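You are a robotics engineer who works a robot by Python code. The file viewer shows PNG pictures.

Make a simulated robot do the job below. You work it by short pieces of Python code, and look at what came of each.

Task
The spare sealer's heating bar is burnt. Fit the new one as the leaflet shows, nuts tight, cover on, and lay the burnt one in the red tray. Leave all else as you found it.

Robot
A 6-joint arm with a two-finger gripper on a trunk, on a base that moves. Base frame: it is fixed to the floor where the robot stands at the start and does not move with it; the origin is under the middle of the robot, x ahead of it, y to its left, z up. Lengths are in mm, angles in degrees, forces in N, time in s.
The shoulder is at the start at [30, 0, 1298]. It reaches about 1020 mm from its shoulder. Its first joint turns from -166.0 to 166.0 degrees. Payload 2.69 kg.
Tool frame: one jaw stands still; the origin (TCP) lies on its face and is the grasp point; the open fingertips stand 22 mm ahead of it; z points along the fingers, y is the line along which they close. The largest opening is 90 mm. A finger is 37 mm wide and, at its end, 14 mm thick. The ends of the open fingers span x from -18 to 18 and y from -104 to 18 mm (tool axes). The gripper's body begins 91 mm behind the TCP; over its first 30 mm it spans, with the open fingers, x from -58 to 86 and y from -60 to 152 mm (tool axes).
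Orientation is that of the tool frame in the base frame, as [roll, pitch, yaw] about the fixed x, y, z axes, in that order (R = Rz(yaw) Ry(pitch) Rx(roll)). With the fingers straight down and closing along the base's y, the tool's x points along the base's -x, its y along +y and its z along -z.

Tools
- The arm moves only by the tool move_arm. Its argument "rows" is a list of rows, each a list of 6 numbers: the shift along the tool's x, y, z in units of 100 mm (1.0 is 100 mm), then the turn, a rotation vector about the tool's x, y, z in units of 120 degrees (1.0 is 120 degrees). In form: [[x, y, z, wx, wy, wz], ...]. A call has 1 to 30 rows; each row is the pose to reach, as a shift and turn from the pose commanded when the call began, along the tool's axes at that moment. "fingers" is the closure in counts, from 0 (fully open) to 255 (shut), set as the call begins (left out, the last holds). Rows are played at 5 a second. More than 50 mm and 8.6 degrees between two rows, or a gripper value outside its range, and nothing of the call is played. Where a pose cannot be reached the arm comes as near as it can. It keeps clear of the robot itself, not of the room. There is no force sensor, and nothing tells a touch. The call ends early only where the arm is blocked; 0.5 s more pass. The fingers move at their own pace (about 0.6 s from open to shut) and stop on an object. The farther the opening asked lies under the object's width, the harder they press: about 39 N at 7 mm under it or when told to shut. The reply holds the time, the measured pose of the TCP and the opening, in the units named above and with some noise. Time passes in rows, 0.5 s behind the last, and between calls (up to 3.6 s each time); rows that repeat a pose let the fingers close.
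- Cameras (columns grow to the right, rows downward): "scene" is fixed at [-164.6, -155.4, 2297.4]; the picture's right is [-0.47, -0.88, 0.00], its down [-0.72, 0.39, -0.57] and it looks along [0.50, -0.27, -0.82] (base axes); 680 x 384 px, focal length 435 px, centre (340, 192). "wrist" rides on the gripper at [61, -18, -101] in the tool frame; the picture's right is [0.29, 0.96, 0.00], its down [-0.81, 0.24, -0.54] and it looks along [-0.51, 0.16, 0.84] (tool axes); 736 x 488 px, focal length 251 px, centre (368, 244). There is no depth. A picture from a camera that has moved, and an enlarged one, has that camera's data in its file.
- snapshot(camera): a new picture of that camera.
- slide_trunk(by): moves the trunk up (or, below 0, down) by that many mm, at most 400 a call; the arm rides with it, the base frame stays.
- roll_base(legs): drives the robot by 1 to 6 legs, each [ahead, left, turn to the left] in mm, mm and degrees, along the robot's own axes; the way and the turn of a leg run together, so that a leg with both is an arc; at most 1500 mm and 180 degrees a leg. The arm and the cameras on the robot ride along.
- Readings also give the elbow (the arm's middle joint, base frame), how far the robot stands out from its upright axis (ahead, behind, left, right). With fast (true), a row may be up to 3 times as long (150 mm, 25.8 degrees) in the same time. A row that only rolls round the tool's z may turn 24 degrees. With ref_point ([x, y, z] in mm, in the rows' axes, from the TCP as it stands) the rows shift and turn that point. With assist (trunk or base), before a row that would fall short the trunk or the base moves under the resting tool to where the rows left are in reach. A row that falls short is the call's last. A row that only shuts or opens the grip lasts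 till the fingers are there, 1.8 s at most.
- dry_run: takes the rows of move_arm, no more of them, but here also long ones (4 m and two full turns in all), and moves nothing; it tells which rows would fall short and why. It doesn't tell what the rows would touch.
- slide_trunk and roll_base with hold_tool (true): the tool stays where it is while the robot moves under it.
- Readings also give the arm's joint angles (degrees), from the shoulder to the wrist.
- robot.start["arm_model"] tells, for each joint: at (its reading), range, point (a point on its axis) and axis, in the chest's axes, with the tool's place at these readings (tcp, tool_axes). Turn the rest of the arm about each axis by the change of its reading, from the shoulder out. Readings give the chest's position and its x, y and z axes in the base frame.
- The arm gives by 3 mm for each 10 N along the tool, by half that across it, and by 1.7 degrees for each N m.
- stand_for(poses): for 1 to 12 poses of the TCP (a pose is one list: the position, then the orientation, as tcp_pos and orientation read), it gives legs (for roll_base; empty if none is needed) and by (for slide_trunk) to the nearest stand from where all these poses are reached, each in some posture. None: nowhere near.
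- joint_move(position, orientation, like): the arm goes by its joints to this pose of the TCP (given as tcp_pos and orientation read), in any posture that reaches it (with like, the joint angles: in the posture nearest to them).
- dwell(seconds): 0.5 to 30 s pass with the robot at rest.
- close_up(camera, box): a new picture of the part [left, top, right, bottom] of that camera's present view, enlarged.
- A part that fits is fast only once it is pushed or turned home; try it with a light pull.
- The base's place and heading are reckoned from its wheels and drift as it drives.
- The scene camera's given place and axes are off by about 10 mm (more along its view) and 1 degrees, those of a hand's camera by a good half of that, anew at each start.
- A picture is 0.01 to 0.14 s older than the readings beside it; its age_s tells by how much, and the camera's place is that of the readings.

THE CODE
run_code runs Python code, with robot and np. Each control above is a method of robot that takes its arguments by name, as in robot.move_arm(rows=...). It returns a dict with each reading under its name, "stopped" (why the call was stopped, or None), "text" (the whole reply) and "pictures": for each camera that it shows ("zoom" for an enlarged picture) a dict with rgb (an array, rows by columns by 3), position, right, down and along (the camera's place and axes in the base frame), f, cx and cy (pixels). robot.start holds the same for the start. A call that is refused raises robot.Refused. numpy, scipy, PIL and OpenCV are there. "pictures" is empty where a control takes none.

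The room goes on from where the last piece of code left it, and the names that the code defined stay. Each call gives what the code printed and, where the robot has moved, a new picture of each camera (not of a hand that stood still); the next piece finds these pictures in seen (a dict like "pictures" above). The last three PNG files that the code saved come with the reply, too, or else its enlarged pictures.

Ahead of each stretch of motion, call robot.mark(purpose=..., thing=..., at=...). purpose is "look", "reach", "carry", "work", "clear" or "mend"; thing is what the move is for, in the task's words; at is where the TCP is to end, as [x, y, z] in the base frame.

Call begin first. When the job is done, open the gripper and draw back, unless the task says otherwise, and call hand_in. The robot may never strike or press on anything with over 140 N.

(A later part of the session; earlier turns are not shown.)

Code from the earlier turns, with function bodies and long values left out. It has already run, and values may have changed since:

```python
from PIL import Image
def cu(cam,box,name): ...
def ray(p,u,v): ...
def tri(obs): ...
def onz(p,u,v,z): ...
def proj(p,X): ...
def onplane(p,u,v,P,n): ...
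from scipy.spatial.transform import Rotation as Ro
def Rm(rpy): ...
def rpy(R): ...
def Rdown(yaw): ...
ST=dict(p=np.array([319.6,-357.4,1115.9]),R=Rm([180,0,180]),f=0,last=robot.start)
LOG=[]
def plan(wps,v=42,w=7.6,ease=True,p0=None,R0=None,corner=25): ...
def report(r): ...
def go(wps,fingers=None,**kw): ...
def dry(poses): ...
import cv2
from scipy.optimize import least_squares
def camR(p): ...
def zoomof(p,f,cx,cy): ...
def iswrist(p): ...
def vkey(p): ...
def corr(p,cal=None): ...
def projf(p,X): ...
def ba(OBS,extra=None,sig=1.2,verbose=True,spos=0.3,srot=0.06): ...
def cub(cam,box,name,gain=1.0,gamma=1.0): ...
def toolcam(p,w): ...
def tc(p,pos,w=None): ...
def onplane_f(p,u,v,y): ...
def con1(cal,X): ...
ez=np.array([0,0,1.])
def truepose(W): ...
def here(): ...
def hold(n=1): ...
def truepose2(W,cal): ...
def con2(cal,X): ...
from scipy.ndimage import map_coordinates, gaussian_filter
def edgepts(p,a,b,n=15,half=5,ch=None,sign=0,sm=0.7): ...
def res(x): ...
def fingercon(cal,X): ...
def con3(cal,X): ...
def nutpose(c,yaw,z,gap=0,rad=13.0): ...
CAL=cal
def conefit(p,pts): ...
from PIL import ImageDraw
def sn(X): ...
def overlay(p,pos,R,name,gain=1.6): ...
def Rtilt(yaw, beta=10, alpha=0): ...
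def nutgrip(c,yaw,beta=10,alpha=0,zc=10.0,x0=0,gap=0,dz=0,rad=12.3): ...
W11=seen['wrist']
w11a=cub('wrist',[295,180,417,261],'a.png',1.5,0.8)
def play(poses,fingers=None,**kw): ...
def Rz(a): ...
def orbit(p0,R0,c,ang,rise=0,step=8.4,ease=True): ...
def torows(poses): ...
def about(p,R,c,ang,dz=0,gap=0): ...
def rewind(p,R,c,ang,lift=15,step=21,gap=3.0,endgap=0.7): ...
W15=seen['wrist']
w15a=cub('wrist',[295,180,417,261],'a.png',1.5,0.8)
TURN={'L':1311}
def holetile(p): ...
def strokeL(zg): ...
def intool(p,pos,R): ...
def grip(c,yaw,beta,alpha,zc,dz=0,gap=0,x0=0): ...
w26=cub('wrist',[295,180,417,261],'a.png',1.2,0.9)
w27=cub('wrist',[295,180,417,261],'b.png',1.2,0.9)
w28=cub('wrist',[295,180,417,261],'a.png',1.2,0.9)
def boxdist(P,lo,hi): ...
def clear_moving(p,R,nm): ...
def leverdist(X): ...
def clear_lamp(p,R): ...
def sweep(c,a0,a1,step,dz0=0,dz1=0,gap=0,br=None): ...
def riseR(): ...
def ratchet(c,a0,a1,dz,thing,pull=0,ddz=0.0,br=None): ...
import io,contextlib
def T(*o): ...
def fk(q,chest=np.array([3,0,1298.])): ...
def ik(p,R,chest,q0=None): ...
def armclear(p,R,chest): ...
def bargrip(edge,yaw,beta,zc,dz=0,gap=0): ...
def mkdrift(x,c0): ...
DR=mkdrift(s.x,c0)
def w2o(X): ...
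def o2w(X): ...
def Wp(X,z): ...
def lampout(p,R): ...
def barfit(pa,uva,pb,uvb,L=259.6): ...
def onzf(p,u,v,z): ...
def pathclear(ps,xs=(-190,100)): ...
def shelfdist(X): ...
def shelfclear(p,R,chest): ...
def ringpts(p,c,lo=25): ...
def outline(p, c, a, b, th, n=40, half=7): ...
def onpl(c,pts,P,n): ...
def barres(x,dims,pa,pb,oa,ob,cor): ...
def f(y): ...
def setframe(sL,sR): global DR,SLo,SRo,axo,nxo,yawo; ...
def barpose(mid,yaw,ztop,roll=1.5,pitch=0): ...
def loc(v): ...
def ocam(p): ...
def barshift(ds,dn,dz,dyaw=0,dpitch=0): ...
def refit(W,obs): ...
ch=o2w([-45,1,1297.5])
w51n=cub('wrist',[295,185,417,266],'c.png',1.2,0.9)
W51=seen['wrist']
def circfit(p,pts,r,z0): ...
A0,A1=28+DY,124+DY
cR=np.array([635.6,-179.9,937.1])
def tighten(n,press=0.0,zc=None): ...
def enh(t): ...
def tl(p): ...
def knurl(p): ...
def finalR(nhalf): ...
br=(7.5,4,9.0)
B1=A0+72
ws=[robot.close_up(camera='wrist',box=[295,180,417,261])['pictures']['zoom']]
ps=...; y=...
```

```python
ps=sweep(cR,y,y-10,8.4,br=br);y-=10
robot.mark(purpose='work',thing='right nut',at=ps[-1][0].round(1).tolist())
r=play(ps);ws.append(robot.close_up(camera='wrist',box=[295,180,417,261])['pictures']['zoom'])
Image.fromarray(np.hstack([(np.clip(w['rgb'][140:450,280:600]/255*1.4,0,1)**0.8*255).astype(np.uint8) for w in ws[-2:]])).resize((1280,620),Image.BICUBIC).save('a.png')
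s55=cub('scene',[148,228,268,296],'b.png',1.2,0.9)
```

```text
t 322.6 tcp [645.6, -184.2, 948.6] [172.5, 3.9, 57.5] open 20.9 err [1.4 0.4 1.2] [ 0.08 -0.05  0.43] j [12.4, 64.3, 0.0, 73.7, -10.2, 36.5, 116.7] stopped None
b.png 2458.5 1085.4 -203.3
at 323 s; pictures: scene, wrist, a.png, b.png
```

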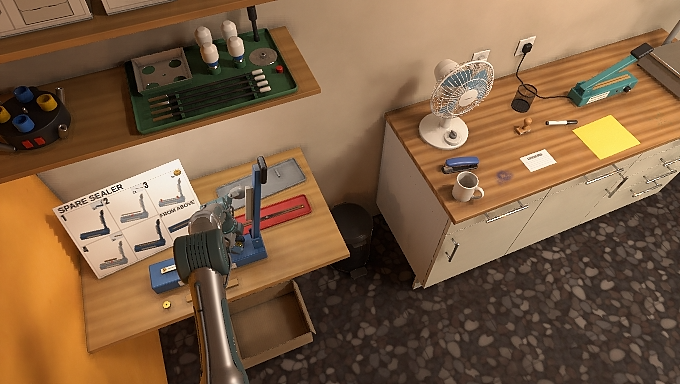

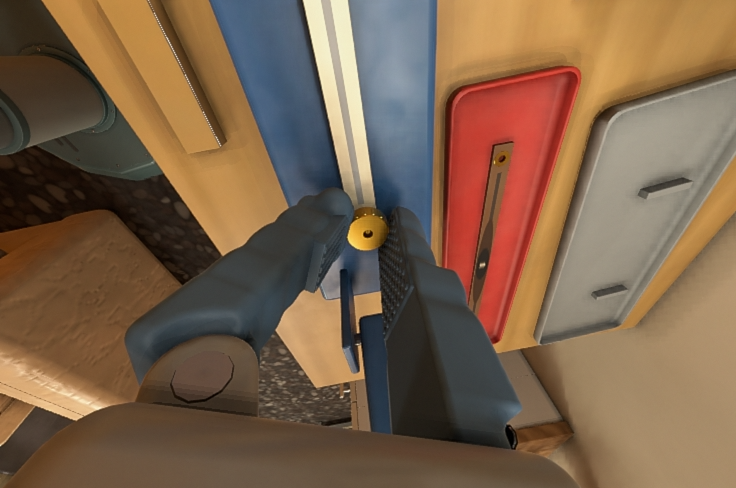

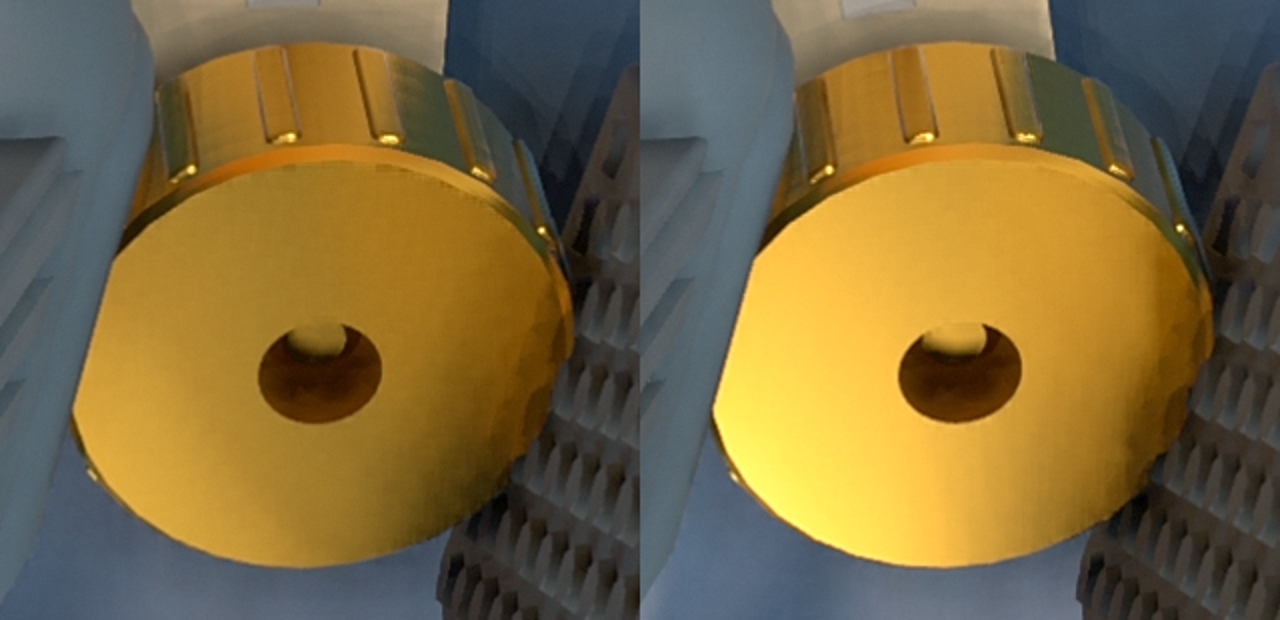

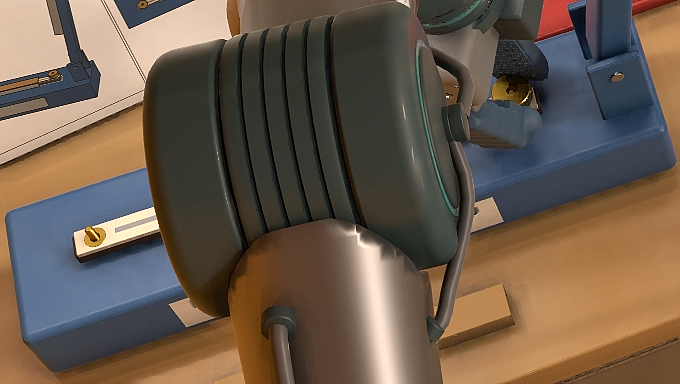

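```python
def ribs(p):
    g=p['rgb'].astype(float);b=gaussian_filter(g[...,0]+g[...,1],2);sub=b[290:400,380:490];t=(np.median(sub)+sub.min())/2
    ys,xs=np.nonzero(sub<t);u=(xs.max()+xs.min())/2+380;v=ys.max()+290-24
    t=np.radians(np.arange(-35,35.01,0.25));best=0
    prof=np.max([map_coordinates(gaussian_filter(g[...,2]+g[...,1],1.0),[v-rr*np.cos(t),u-4+128*np.sin(t)],order=1) for rr in np.arange(113,124)],axis=0)
    prof=prof-gaussian_filter(prof,25);z=(prof*np.exp(1j*t*16)).sum();return round(np.degrees(np.angle(z))/16,1)
print([ribs(w) for w in ws])
for k in range(2):
    ps=sweep(cR,y,y-15,8.4,br=br);y-=15
    robot.mark(purpose='work',thing='right nut',at=ps[-1][0].round(1).tolist())
    r=play(ps);ws.append(robot.close_up(camera='wrist',box=[295,180,417,261])['pictures']['zoom'])
    lag=np.degrees(Ro.from_matrix(Rm(r['orientation'])@ST['R'].T).as_rotvec())[2];print(y,ribs(ws[-1]))
    if lag>1.0 or abs(ribs(ws[-1])-ribs(ws[-2]))>3.5: break
Image.fromarray(np.hstack([(np.clip(w['rgb'][140:450,280:600]/255*1.4,0,1)**0.8*255).astype(np.uint8) for w in ws[-3:]])).resize((1440,465),Image.BICUBIC).save('a.png')
```

```text
[np.float64(-9.6), np.float64(-5.0), np.float64(0.1), np.float64(-5.4)]
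t 323.5 tcp [643.8, -186.4, 948.3] [172.5, 4.0, 43.0] open 20.9 err [1.1 0.2 0.9] [0.   0.   0.93] j [12.1, 65.1, 0.0, 71.7, -11.7, 39.7, 132.5] stopped None
42.06737238899731 5.6
at 323 s; pictures: scene, wrist, a.png
```

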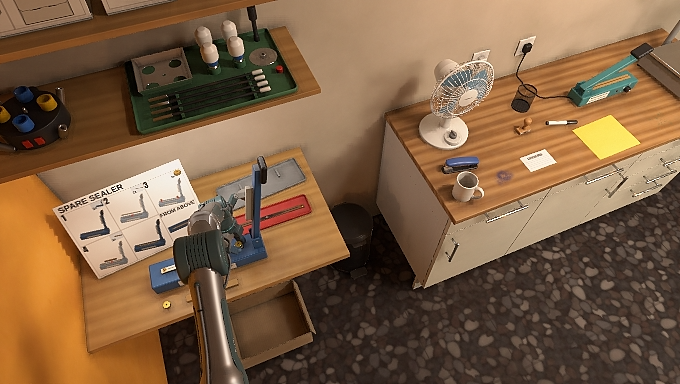

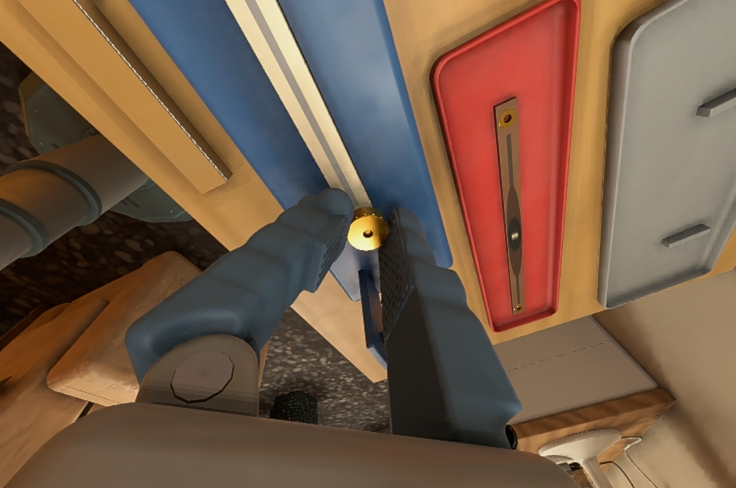

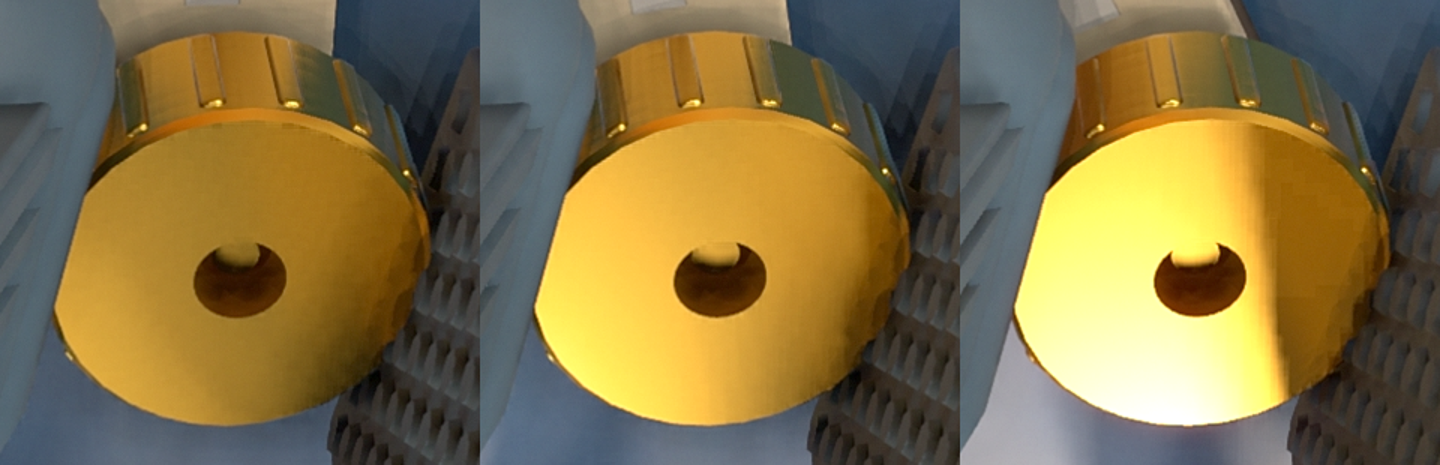

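```python
ps=sweep(cR,y,y-15,8.4,br=br);y-=15
robot.mark(purpose='work',thing='right nut',at=ps[-1][0].round(1).tolist())
r=play(ps);ws.append(robot.close_up(camera='wrist',box=[295,180,417,261])['pictures']['zoom'])
def strip(ws,name='a.png'): Image.fromarray(np.hstack([(np.clip(w['rgb'][140:450,280:600]/255*1.4,0,1)**0.8*255).astype(np.uint8) for w in ws])).resize((480*len(ws),465),Image.BICUBIC).save(name)
strip(ws[-2:]);s56=cub('scene',[148,228,268,296],'b.png',1.2,0.9)
```

```text
t 324.6 tcp [642.5, -188.5, 948.3] [172.6, 4.1, 27.6] open 20.9 err [ 1.8 -0.3  0.9] [0.04 0.13 0.53] j [11.9, 66.0, 0.0, 69.5, -12.1, 43.2, 147.8] stopped None
b.png 2458.5 1085.4 -203.3
at 325 s; pictures: scene, wrist, a.png, b.png
```

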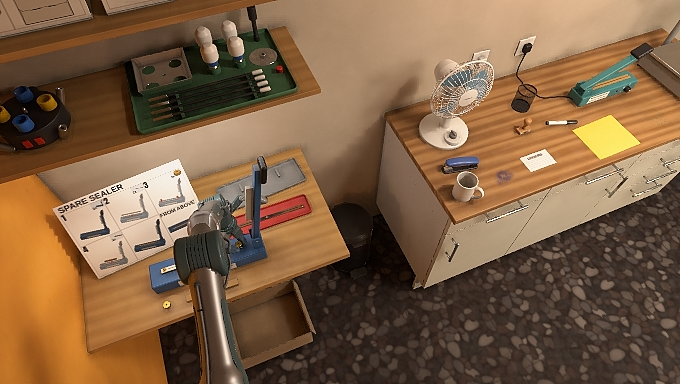

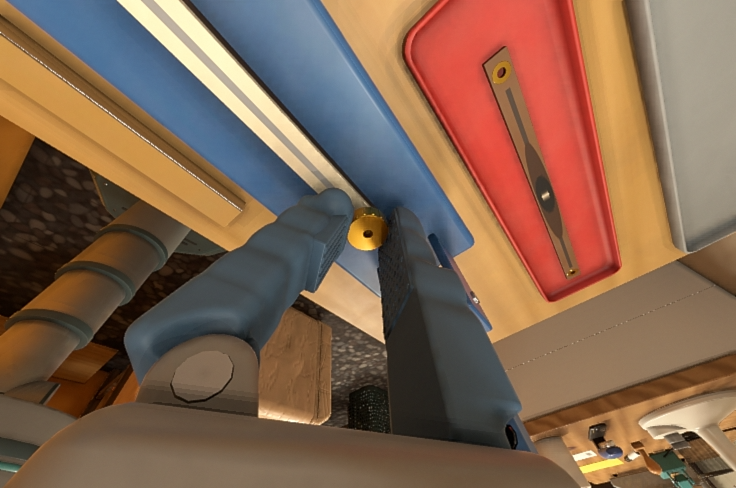

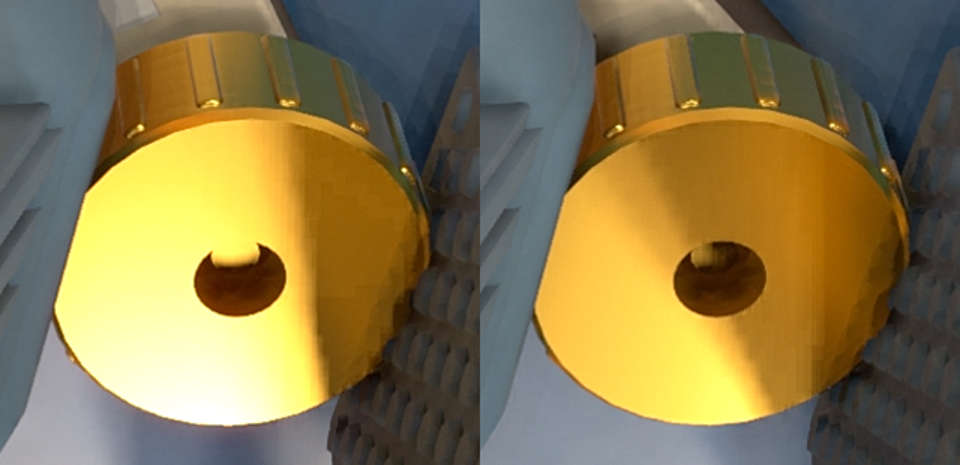

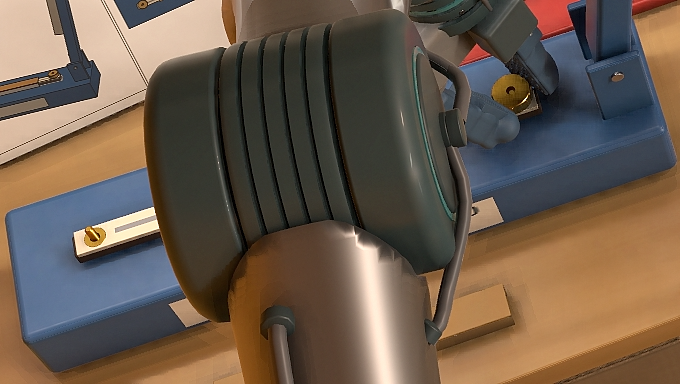

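```python
def big(p,c):
    u,v=c;g=p['rgb'][v-36:v+36,u-40:u+40].astype(float).mean(2);g=np.log(g+5);g=(g-g.min())/(np.percentile(g,60)-g.min())
    return cv2.resize((np.clip(g,0,1)*255).astype(np.uint8),None,fx=6,fy=6,interpolation=cv2.INTER_CUBIC)
Image.fromarray(np.vstack([np.hstack([big(w26,(425,324)),big(w27,(433,328)),big(ws[-1],(440,326))]),np.hstack([big(w28,(433,330)),big(ws[0],(422,330)),big(ws[-2],(440,326))])])).save('a.png')
print([ (l['joint angles'][6],l['orientation'][2]) for l in LOG if abs(l['orientation'][2]-27.3)<1 and l['opening']<23 and l['time_s']>220])
```

```text
[(148.3, 27.2), (148.3, 26.8), (148.3, 26.9), (148.2, 27.1), (148.2, 27.1), (148.1, 27.1), (148.4, 26.9), (148.2, 27.0), (148.2, 26.9), (148.1, 27.2), (148.2, 27.1), (148.1, 27.2), (147.7, 27.4), (147.8, 27.3), (148.1, 27.3), (147.9, 27.3), (147.9, 27.6), (147.8, 27.6)]
at 325 s; pictures: a.png
```

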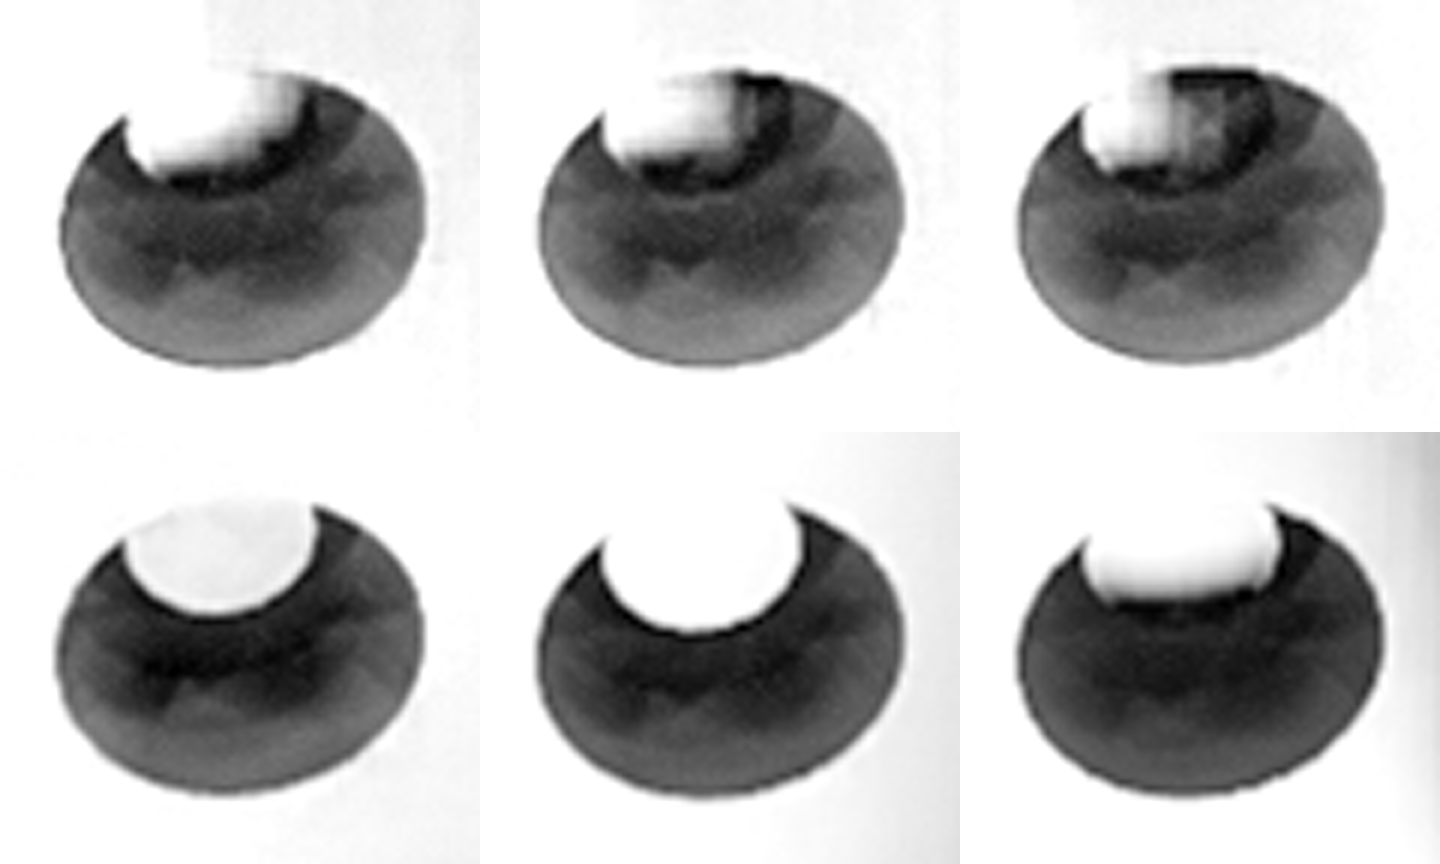

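```python
B1=27.5+90
ps=[grip(cR,A0+0.4,*br,gap=0.8),grip(cR,A0+0.4,*br,dz=1,gap=2.0)]+sweep(cR,A0,B1,22,2,2,gap=3.2,br=br)
ps[-1]=grip(cR,B1,*br,dz=0.5,gap=2.0);ps.append(grip(cR,B1,*br,gap=0.3))
robot.mark(purpose='reach',thing='right nut',at=ps[-1][0].round(1).tolist())
play(ps,fingers=163,fast=True)
ws=[robot.close_up(camera='wrist',box=[295,180,417,261])['pictures']['zoom']]
y=B1
for k in range(2):
    ps=([grip(cR,B1,*br)]*3 if k==0 else [])+sweep(cR,y,y-15,8.4,br=br);y-=15
    robot.mark(purpose='work',thing='right nut',at=ps[-1][0].round(1).tolist())
    r=play(ps,fingers=255)
    lag=np.degrees(Ro.from_matrix(Rm(r['orientation'])@ST['R'].T).as_rotvec())[2]
    ws.append(robot.close_up(camera='wrist',box=[295,180,417,261])['pictures']['zoom'])
    if lag>1.3 or r['opening']>21.6: break
strip(ws);print(y)
```

```text
t 326.7 tcp [646.1, -176.9, 949.2] [172.1, 3.9, 117.4] open 32.7 err [ 1.9 -2.3  1.8] [ 0.27 -0.31 -0.07] j [14.5, 62.8, 0.0, 77.2, 4.8, 31.4, 42.7] stopped None
t 328.7 tcp [646.9, -177.3, 947.3] [172.5, 4.2, 103.2] open 21.2 err [ 2.  -0.2 -0.1] [-0.19 -0.04  0.7 ] j [13.8, 63.0, 0.0, 77.0, -0.2, 31.2, 61.7] stopped None
t 329.8 tcp [647.2, -180.3, 947.6] [172.4, 4.0, 88.3] open 21.2 err [ 1.8 -0.7  0.2] [-0.   -0.1   0.81] j [13.2, 63.2, 0.0, 76.3, -4.3, 32.2, 80.5] stopped None
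87.5
at 330 s; pictures: scene, wrist, a.png
```

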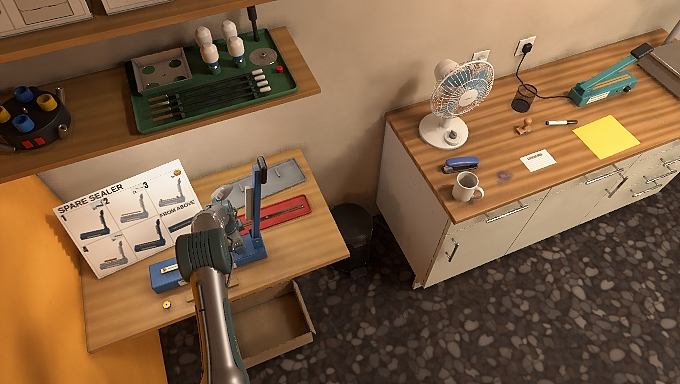

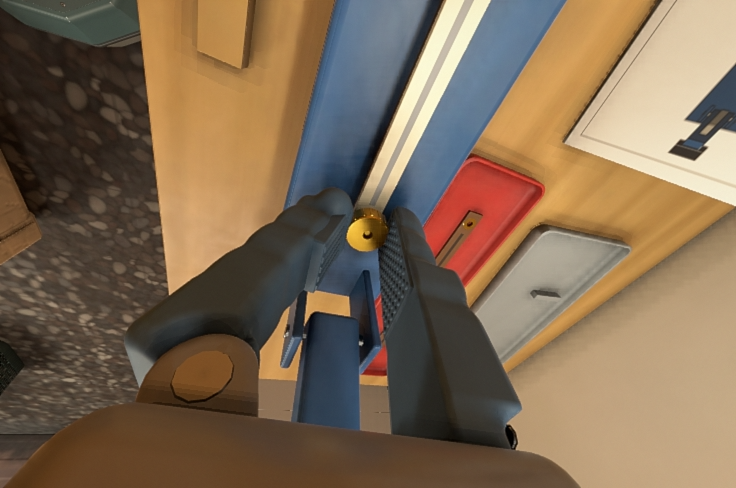

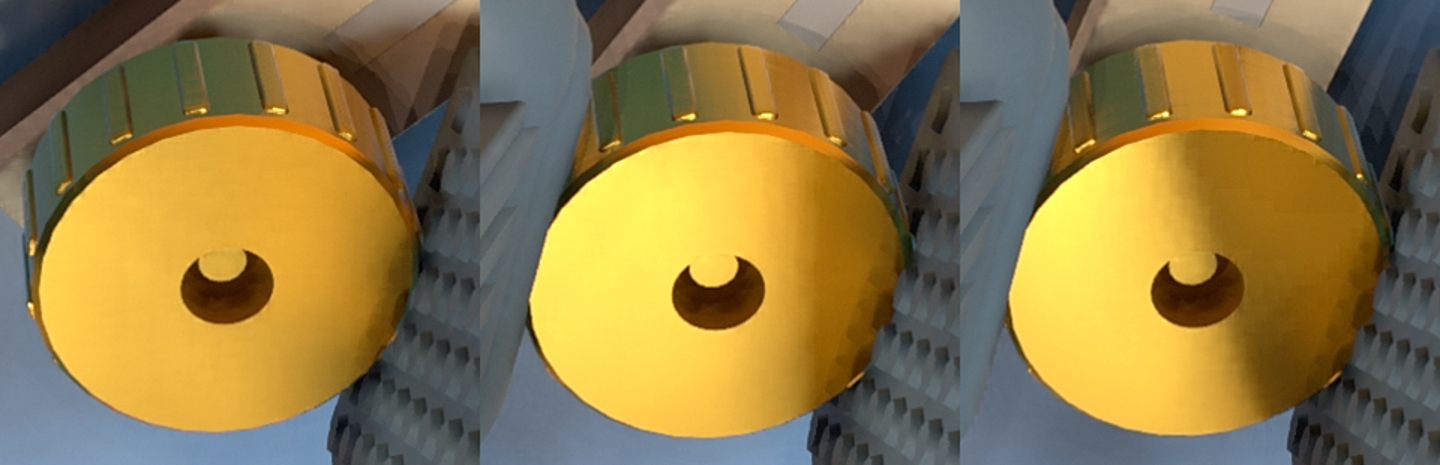

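```python
ws=ws[-1:]
for k in range(2):
    ps=sweep(cR,y,y-15,8.4,br=br);y-=15
    robot.mark(purpose='work',thing='right nut',at=ps[-1][0].round(1).tolist())
    r=play(ps)
    lag=np.degrees(Ro.from_matrix(Rm(r['orientation'])@ST['R'].T).as_rotvec())[2]
    ws.append(robot.close_up(camera='wrist',box=[295,180,417,261])['pictures']['zoom'])
    if lag>1.3 or r['opening']>21.6: break
strip(ws);print(y)
```

```text
t 330.8 tcp [646.7, -183.5, 949.0] [172.4, 3.9, 73.1] open 22.3 err [ 1.6 -1.4  1.6] [ 0.07 -0.12  0.61] j [12.8, 63.6, 0.0, 75.2, -7.8, 33.7, 99.0] stopped None
72.5
at 331 s; pictures: scene, wrist, a.png
```

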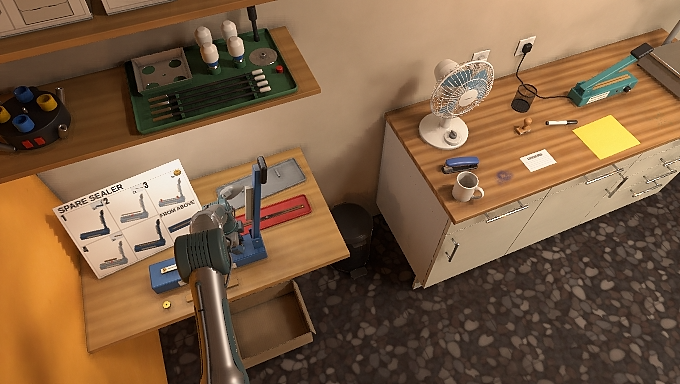

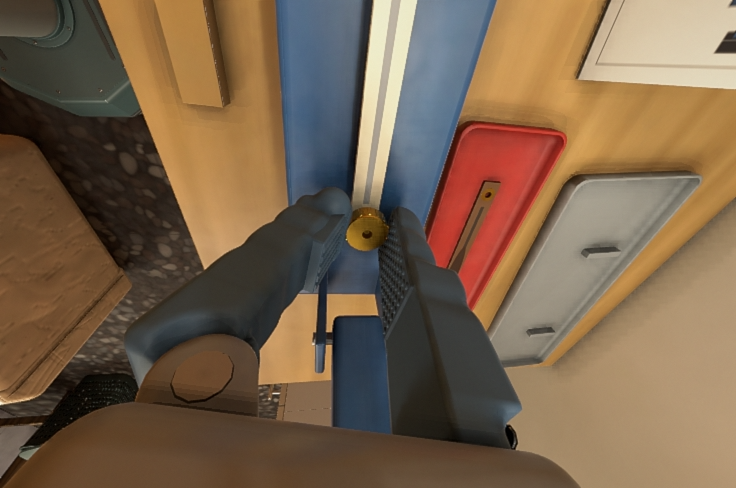

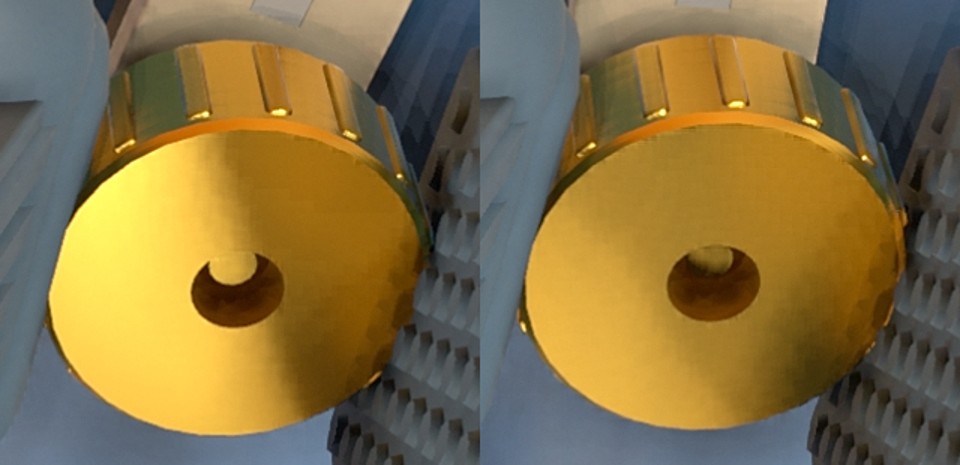

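```python
wR_tight=ws[-1]
BL=(5.25,0,7.4);YL=355.0
p,R=here();yh=Rdown(y)[:,1]
pre=[(p+yh*0.9,R),(p+yh*2.5+ez*2,R),(p+yh*3+ez*14,R)]
nL=np.array([578.5,115.5,864.3]);nL[:2]-=[1.3,0];nL[2]-=0.8
h=grip(nL,YL,*BL,dz=24,gap=4)
wps=[(p+axo*75+ez*38,Rtilt(105,6,2)),(np.array([615,20,990.]),Rtilt(215,5.25)),(np.array([585,92,975.]),Rtilt(320,5.25)),(h[0]+ez*45,Rtilt(350,5.25)),h]
ps=pre+plan(wps,p0=pre[-1][0],R0=R,v=45,w=21,corner=30)
for P,Q in ps:
    a=armclear(o2w(P),DR[0]@Q,ch);print(P.round(0),round(rpy(Q)[2]),a['wrist'],a['cam'],min(clear_lamp(o2w(P),DR[0]@Q)))
robot.mark(purpose='reach',thing='left nut',at=h[0].round(1).tolist())
r=play(ps,fingers=160,fast=True)
w57=cub('wrist',[295,165,417,246],'a.png',1.2,0.9)
s57=cub('scene',[205,225,275,270],'b.png',1.2,0.9)
```

```text
[ 646. -182.  947.] 72 7 53 50.6
[ 647. -183.  949.] 72 7 51 51.2
[ 648. -183.  961.] 72 6 48 53.3
[ 650. -163.  968.] 81 23 58 75.6
[ 653. -121.  981.] 99 60 79 120.8
[650. -92. 986.] 119 86 90 154.1
[643. -69. 987.] 139 105 97 180.8
[636. -45. 988.] 159 126 110 205.4
[628. -22. 989.] 179 148 130 228.6
[621.   2. 989.] -161 172 157 250.3
[613.  23. 988.] -140 194 167 267.8
[608.  37. 986.] -120 210 169 276.4
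[602.  51. 984.] -100 227 182 283.3
[596.  65. 981.] -80 244 206 289.5
[591.  78. 978.] -60 260 238 273.4
[585.  89. 971.] -40 273 272 239.3
[579.  98. 951.] -19 282 303 208.2
[576. 101. 918.] -7 285 319 190.5
[576. 101. 896.] -5 286 323 185.4
t 335.4 tcp [578.7, 103.0, 897.5] [175.0, -0.1, -4.9] open 34.2 err [2.7 1.7 1.6] [ 0.24 -0.12  0.1 ] j [-12.7, 64.2, 0.0, 85.1, -8.9, 32.1, -155.9] stopped None
a.png 1510.9 440.3 476.0
b.png 3715.0 1193.3 -281.6
at 335 s; pictures: scene, wrist, a.png, b.png
```

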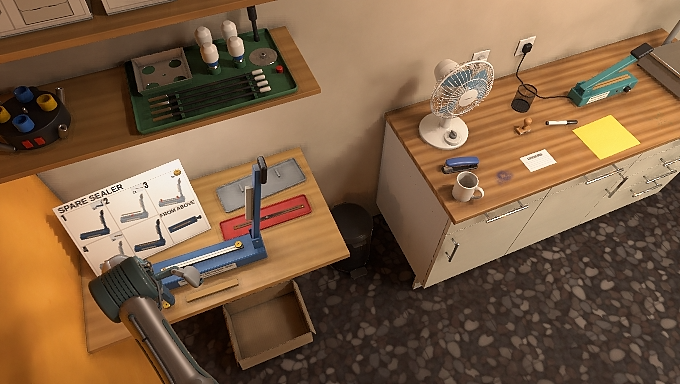

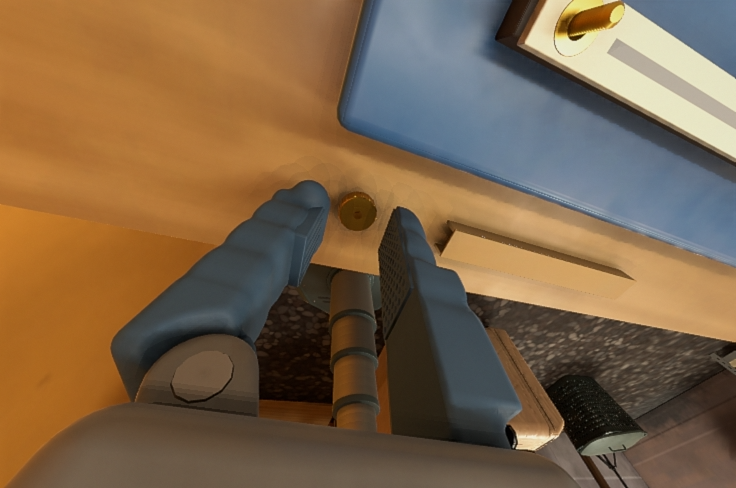

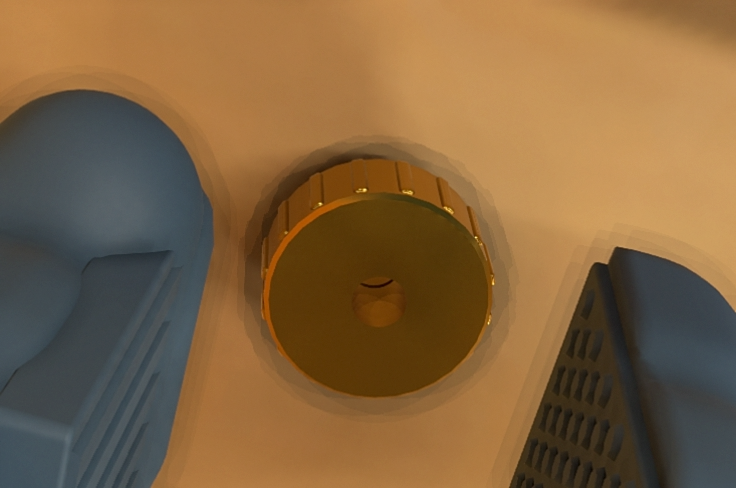

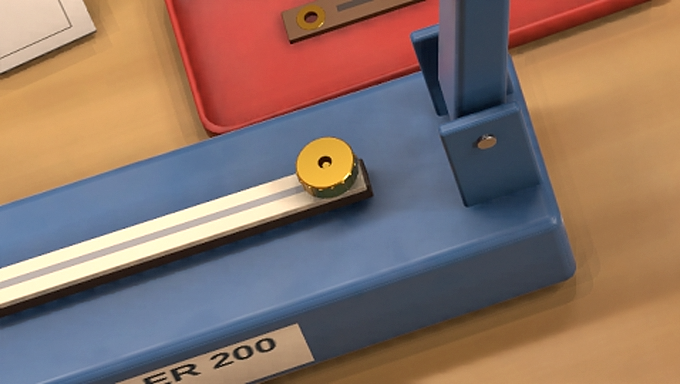

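```python
W57=seen['wrist'];pT,RT=truepose(W57);rd=np.array(LOG[-1]['tcp_pos'])
c=onzf(corr(w57),378,301,864.3+(pT[2]-rd[2])*0.5);n57=RT.T@(c-pT);print(c.round(1),n57.round(1),pT.round(1))
p,R=here();cN=p+R@n57;print(cN)
ps=[grip(cN,YL,5.25,0,7.4,dz=dz,gap=g) for dz,g in ((19,4),(10,3.3),(3,2),(0,0.9))]
robot.mark(purpose='reach',thing='left nut',at=ps[-1][0].round(1).tolist())
r=play(ps)
r=play(hold(1),fingers=255);zgrab=r['tcp_pos'][2]
w58=cub('wrist',[295,180,417,261],'a.png',1.5,0.8)
assert 19<r['opening']<24
p,R=here()
cS=SLo.copy();cS[2]=938.4-1;cS[:2]-=[1.5,0]
h=grip(cS,YL,5.25,0,7.4,dz=38)
ps=plan([(p+[0,0,108],R),(h[0]-nxo*20+ez*3,h[1]),h],v=36,corner=25)
robot.mark(purpose='carry',thing='left nut',at=h[0].round(1).tolist())
r=play(ps)
w59=cub('wrist',[295,160,417,241],'b.png',1.2,0.9);w59n=cub('wrist',[295,185,417,266],'c.png',1.4,0.8)
```

```text
[577.3 116.2 863.9] [  0.3 -16.9  31.4] [575.7 102.  896.6]
[577.50547576 115.17650152 863.02529825]
t 337.4 tcp [579.7, 102.1, 872.0] [174.8, -0.4, -4.9] open 34.2 err [ 3.2 -1.9  0.6] [ 0.02 -0.4   0.1 ] j [-12.8, 67.2, 0.0, 83.3, -9.9, 30.7, -154.7] stopped None
t 338.1 tcp [579.9, 103.0, 873.7] [174.8, -0.4, -5.1] open 21.0 err [ 3.4 -1.   2.3] [ 0.01 -0.4  -0.1 ] j [-12.8, 67.2, 0.0, 83.1, -9.9, 30.9, -154.7] stopped None
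a.png 1510.9 440.3 385.6
t 340.0 tcp [671.7, 64.2, 984.9] [174.8, -0.4, -5.0] open 21.0 err [ 2.4 -1.8  1.1] [ 0.01 -0.4   0.  ] j [-8.1, 64.2, 0.0, 66.3, -6.7, 50.2, -163.6] stopped None
b.png 1510.9 440.3 506.1
c.png 1510.9 440.3 355.5
at 340 s; pictures: scene, wrist, a.png, b.png, c.png
```

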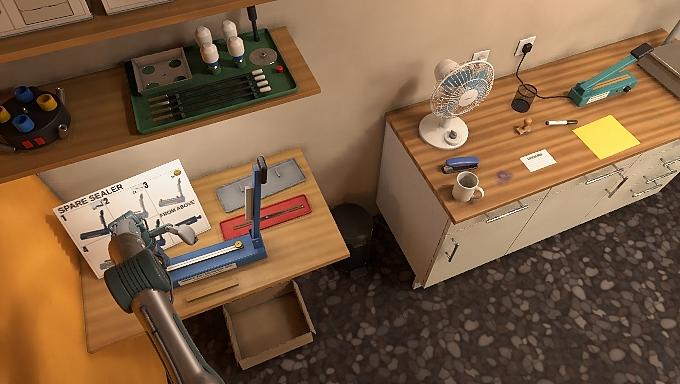

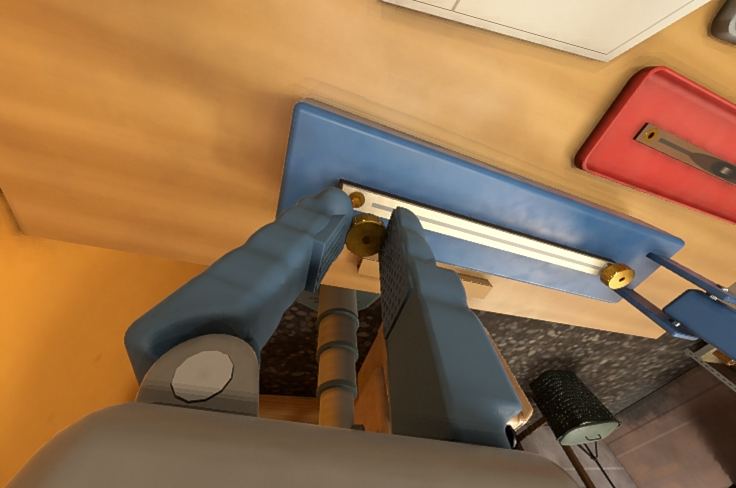

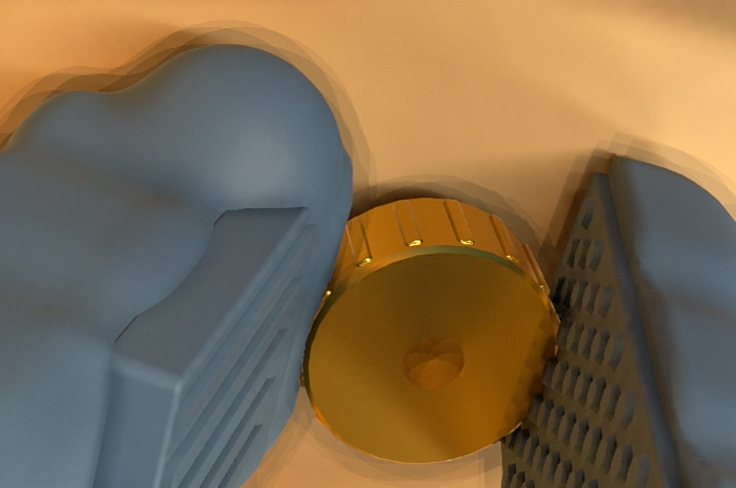

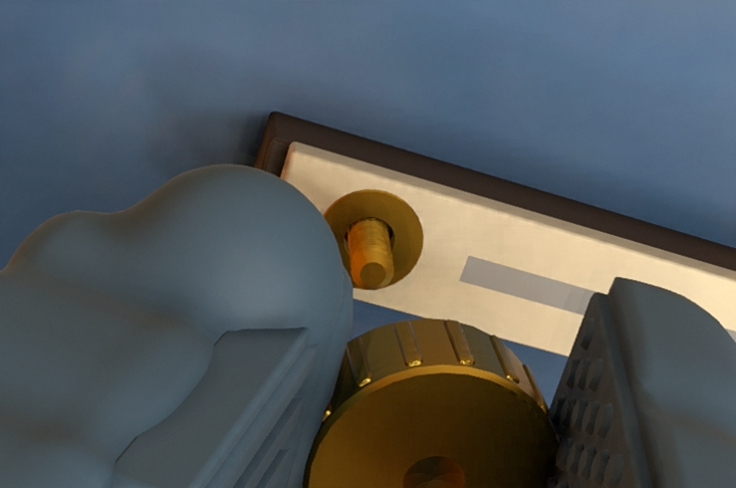

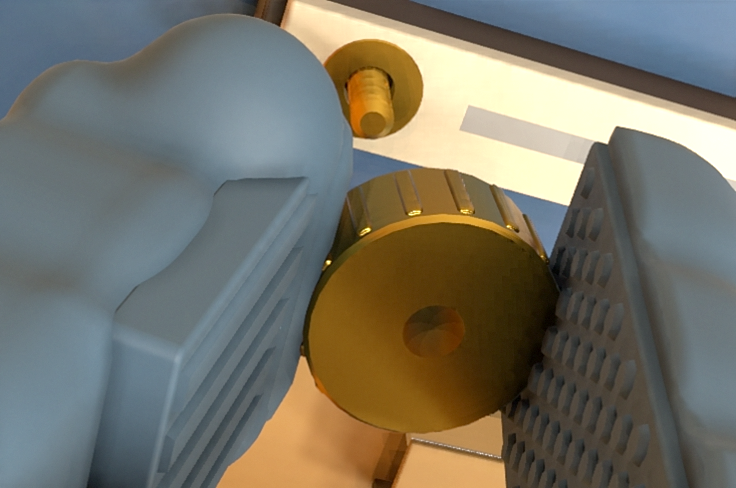

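```python
W59=seen['wrist'];pT,RT=truepose(W59);rd=np.array(LOG[-1]['tcp_pos'])
def arcpts(p,c,a,b,th,t0,t1,n=30,half=6):
    im=gaussian_filter(p['rgb'].astype(float),(0.8,0.8,0));t=np.radians(np.linspace(t0,t1,n));Rr=np.array([[np.cos(th),-np.sin(th)],[np.sin(th),np.cos(th)]])
    P=np.c_[a*np.cos(t),b*np.sin(t)]@Rr.T+c;N=np.c_[b*np.cos(t),a*np.sin(t)]@Rr.T;N/=np.linalg.norm(N,axis=1)[:,None];s=np.arange(-half,half+.01,.2);o=[]
    for q,nn in zip(P,N):
        L=q+s[:,None]*nn;pr=np.stack([map_coordinates(im[...,k],[L[:,1]-.5,L[:,0]-.5],order=1,mode='nearest') for k in range(3)],1)
        o.append(L[np.argmax(np.linalg.norm(np.gradient(pr,axis=0),axis=1))])
    return np.array(o)
def nutfit(p,hole,arc,up,rad=None,z0=7.4):
    c=toolcam(p,CAL['w']);o,d=ray(c,*hole)
    def geo(x): C=o+d*(x[0]-o[2])/d[2];n=Ro.from_rotvec(np.radians([x[1],x[2],0])).apply(up);return C,n
    def f(x):
        C,n=geo(x);X=onpl(c,arc,C,n);return np.r_[(np.linalg.norm(X-C,axis=1)-(rad or x[3]))/0.05,x[1]/1.5,x[2]/1.5,(x[0]-z0)/(20 if rad else 0.01),(x[3]-11.5)/5]
    s=least_squares(f,[z0,0,0,11.5],loss='soft_l1');return geo(s.x)[0].round(2),s.x.round(2),round(s.cost,1)
arcR=arcpts(w51n,(435,309),123,102,np.radians(-10),35,175);arcL=arcpts(w59n,(431,326),127,106,np.radians(-10),35,175)
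fr=nutfit(w51n,(438,314),arcR,truepose(W51)[1].T@ez);print(fr)
fl=nutfit(w59n,(433.5,331.5),arcL,RT.T@ez,rad=fr[1][3]);print(fl)
oe=outline(w59,(372,238),52,49,0,half=5);pts=oe[0];pts=pts[(pts[:,0]>335)&(pts[:,1]<268)|(pts[:,0]>400)]
E3=circfit(w59,pts,6.44,924.7);print('eyelet',E3.round(2),'TCP vision',pT.round(1),'reading',rd,'zgrab',zgrab)
zbar=(E3[2]+924.7+(pT[2]-rd[2]))/2
st=onzf(corr(w59),373,275,zbar+10.8);ntool=np.array(fl[0]);nu=pT+RT@ntool
print('stud',st.round(2),'nut',nu.round(2),'offset',(st-nu).round(2))
```

```text
(array([  0.16, -10.48,   7.4 ]), array([ 7.4 ,  1.66, -0.71, 11.4 ]), np.float64(13.4))
(array([  1.3 , -11.23,   2.17]), array([ 2.17,  5.15,  1.97, 11.5 ]), np.float64(51.9))
eyelet [670.07  76.65 924.2 ] TCP vision [669.8  63.6 984.4] reading [671.7  64.2 984.9] zgrab 873.7
stud [670.48  76.91 934.98] nut [672.1   74.42 981.19] offset [ -1.63   2.49 -46.21]
at 340 s; pictures: none, as the robot has not moved
```

```python
p15,R15=truepose(W15);arc15=arcpts(w15a,(432,353),126,108,np.radians(-10),35,175)
f15=nutfit(w15a,(433,359),arc15,R15.T@ez,z0=6.0);print(f15)
arc11=arcpts(w11a,(432,337),125,107,np.radians(-10),35,175);print(nutfit(w11a,(432,342),arc11,truepose(W11)[1].T@ez,z0=7.3))
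fl=nutfit(w59n,(433.5,331.5),arcL,RT.T@ez,rad=f15[1][3],z0=6);print(fl)
im=Image.fromarray((np.clip(w59n['rgb']/255*1.6,0,1)**0.7*255).astype(np.uint8));d=ImageDraw.Draw(im)
for u,v in arcL: d.point((u,v),fill='red')
Image.fromarray(np.hstack([np.array(im)[150:450,280:600],(np.clip(w15a['rgb']/255*1.4,0,1)**0.7*255).astype(np.uint8)[178:478,280:600]])).resize((1280,600),Image.BICUBIC).save('a.png')
```

```text
(array([ -0.67, -10.71,   6.  ]), array([ 6.  ,  0.2 , -0.66, 11.32]), np.float64(27.7))
(array([  0.28, -11.08,   7.3 ]), array([ 7.3 , -0.48, -0.46, 11.43]), np.float64(27.4))
(array([  1.76, -11.37,   1.37]), array([ 1.37,  5.15,  1.97, 11.5 ]), np.float64(51.5))
at 340 s; pictures: a.png
```

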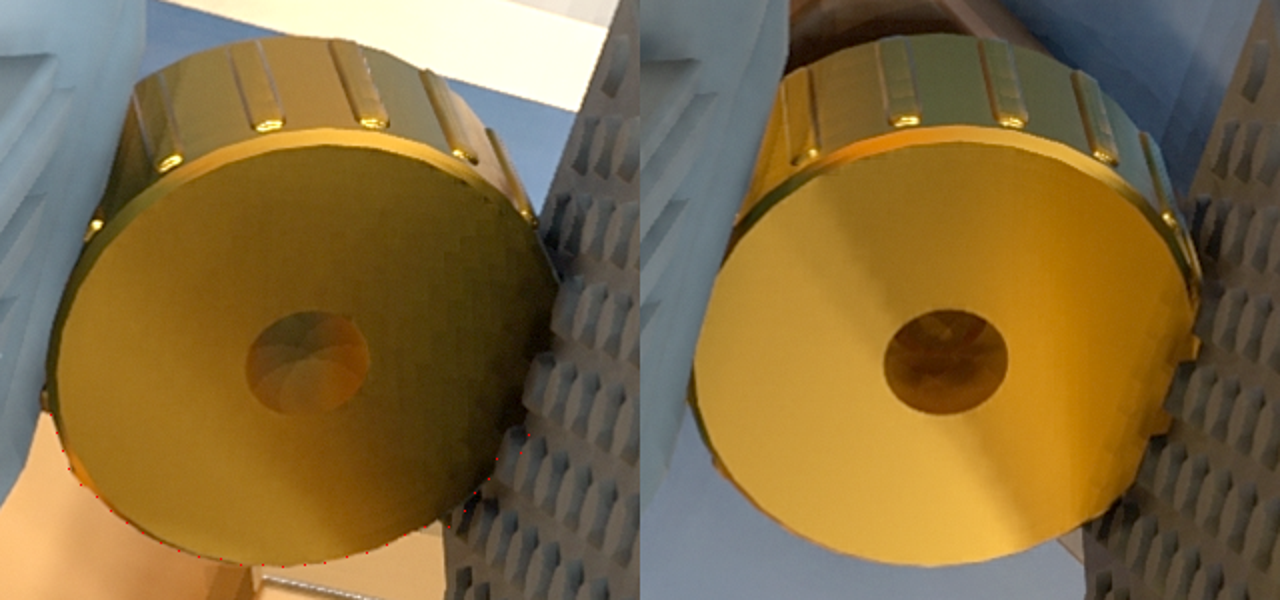

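```python
ntool=np.array([-0.8,-10.7,5.9]);nu=pT+RT@ntool;off=st-nu;print(off.round(2))
p,R=here();top=p+R@ntool
def topose(top,beta): Q=Rtilt(YL,beta);return top-Q@ntool,Q
dxy=np.r_[off[:2],0];dz=off[2]+14.3+4.5
ps=[topose(top+dxy*k+ez*dz*m,b) for k,m,b in ((0.4,0.2,6.3),(0.85,0.55,7.8),(1,0.87,8.6),(1,1,8.6))]
robot.mark(purpose='carry',thing='left nut',at=ps[-1][0].round(1).tolist())
r=play(ps)
w60=cub('wrist',[295,160,417,241],'a.png',1.2,0.9)
```

```text
[  0.52   3.16 -42.53]
t 341.0 tcp [671.8, 68.2, 961.4] [171.8, -0.4, -5.0] open 21.0 err [ 2.  -1.3  0.8] [ 0.36 -0.43  0.  ] j [-9.4, 67.3, 0.0, 63.9, -10.5, 50.6, -159.9] stopped None
a.png 1510.9 440.3 506.1
at 341 s; pictures: scene, wrist, a.png
```

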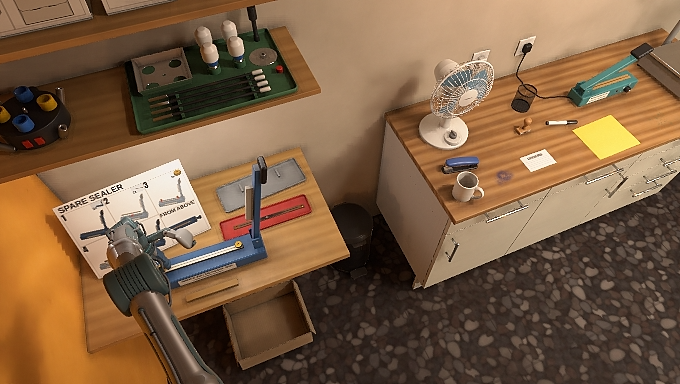

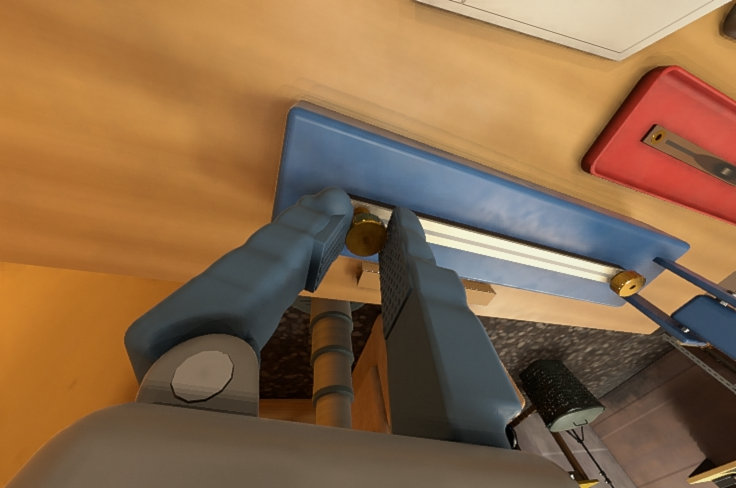

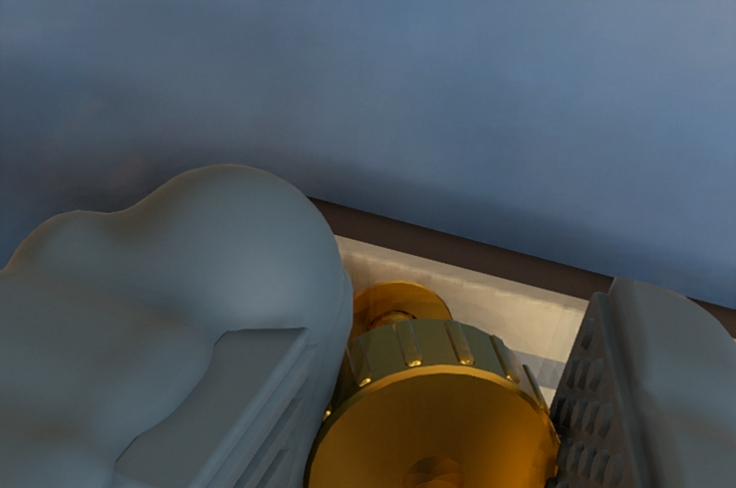

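```python
W60=seen['wrist'];p2,R2=truepose(W60);rd2=np.array(LOG[-1]['tcp_pos'])
z2=zbar-pT[2]+p2[2]+(rd[2]-rd2[2])
def circxy(p,pts,z,r=6.44):
    X=onpl(corr(p),pts,np.array([0,0,z]),ez);s=least_squares(lambda x:np.linalg.norm(X[:,:2]-x,axis=1)-r,X[:,:2].mean(0)-np.array([4,0]),loss='soft_l1',f_scale=0.08);return np.r_[s.x,z],round(s.cost,3)
e1=circxy(w59,pts,zbar);e2=circxy(w60,arcpts(w60,(395,336),59,54,0,220,335,n=18,half=5),z2);print(e1,e2)
st2=st+(e2[0]-e1[0]);off2=st2-(p2+R2@ntool);print(off2.round(2))
p,R=here();dxy=np.r_[off2[:2],0]*0.9
if np.linalg.norm(dxy)<3:
    ps=[(p+dxy-ez*z,R) for z in (0.8,2.5,4.5,6.5,8.5)]
    robot.mark(purpose='carry',thing='left nut',at=(p+dxy-ez*12.5).round(1).tolist())
    r=play(ps)
    if r['tcp_pos'][2]-ST['p'][2]<2.3:
        p,R=here();r=play([(p-ez*2.5,R),(p-ez*5,R)])
w61=cub('wrist',[295,180,417,261],'a.png',1.5,0.8)
```

```text
(array([670.06707679,  76.64452083, 924.18231782]), np.float64(0.005)) (array([671.0095227 ,  75.9194264 , 925.46334206]), np.float64(0.123))
[ -0.2    0.   -18.51]
t 342.6 tcp [672.4, 69.5, 953.6] [171.4, -0.1, -5.0] open 21.0 err [ 2.8 -0.   1.5] [-0.01 -0.1   0.  ] j [-9.6, 68.4, 0.0, 63.1, -10.9, 50.7, -159.4] stopped None
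t 343.1 tcp [672.1, 70.1, 950.3] [171.2, -0.2, -5.0] open 21.0 err [2.5 0.6 3.2] [-0.22 -0.18 -0.  ] j [-9.7, 68.7, 0.0, 62.9, -11.1, 50.5, -159.2] stopped None
a.png 1510.9 440.3 385.6
at 343 s; pictures: scene, wrist, a.png
```

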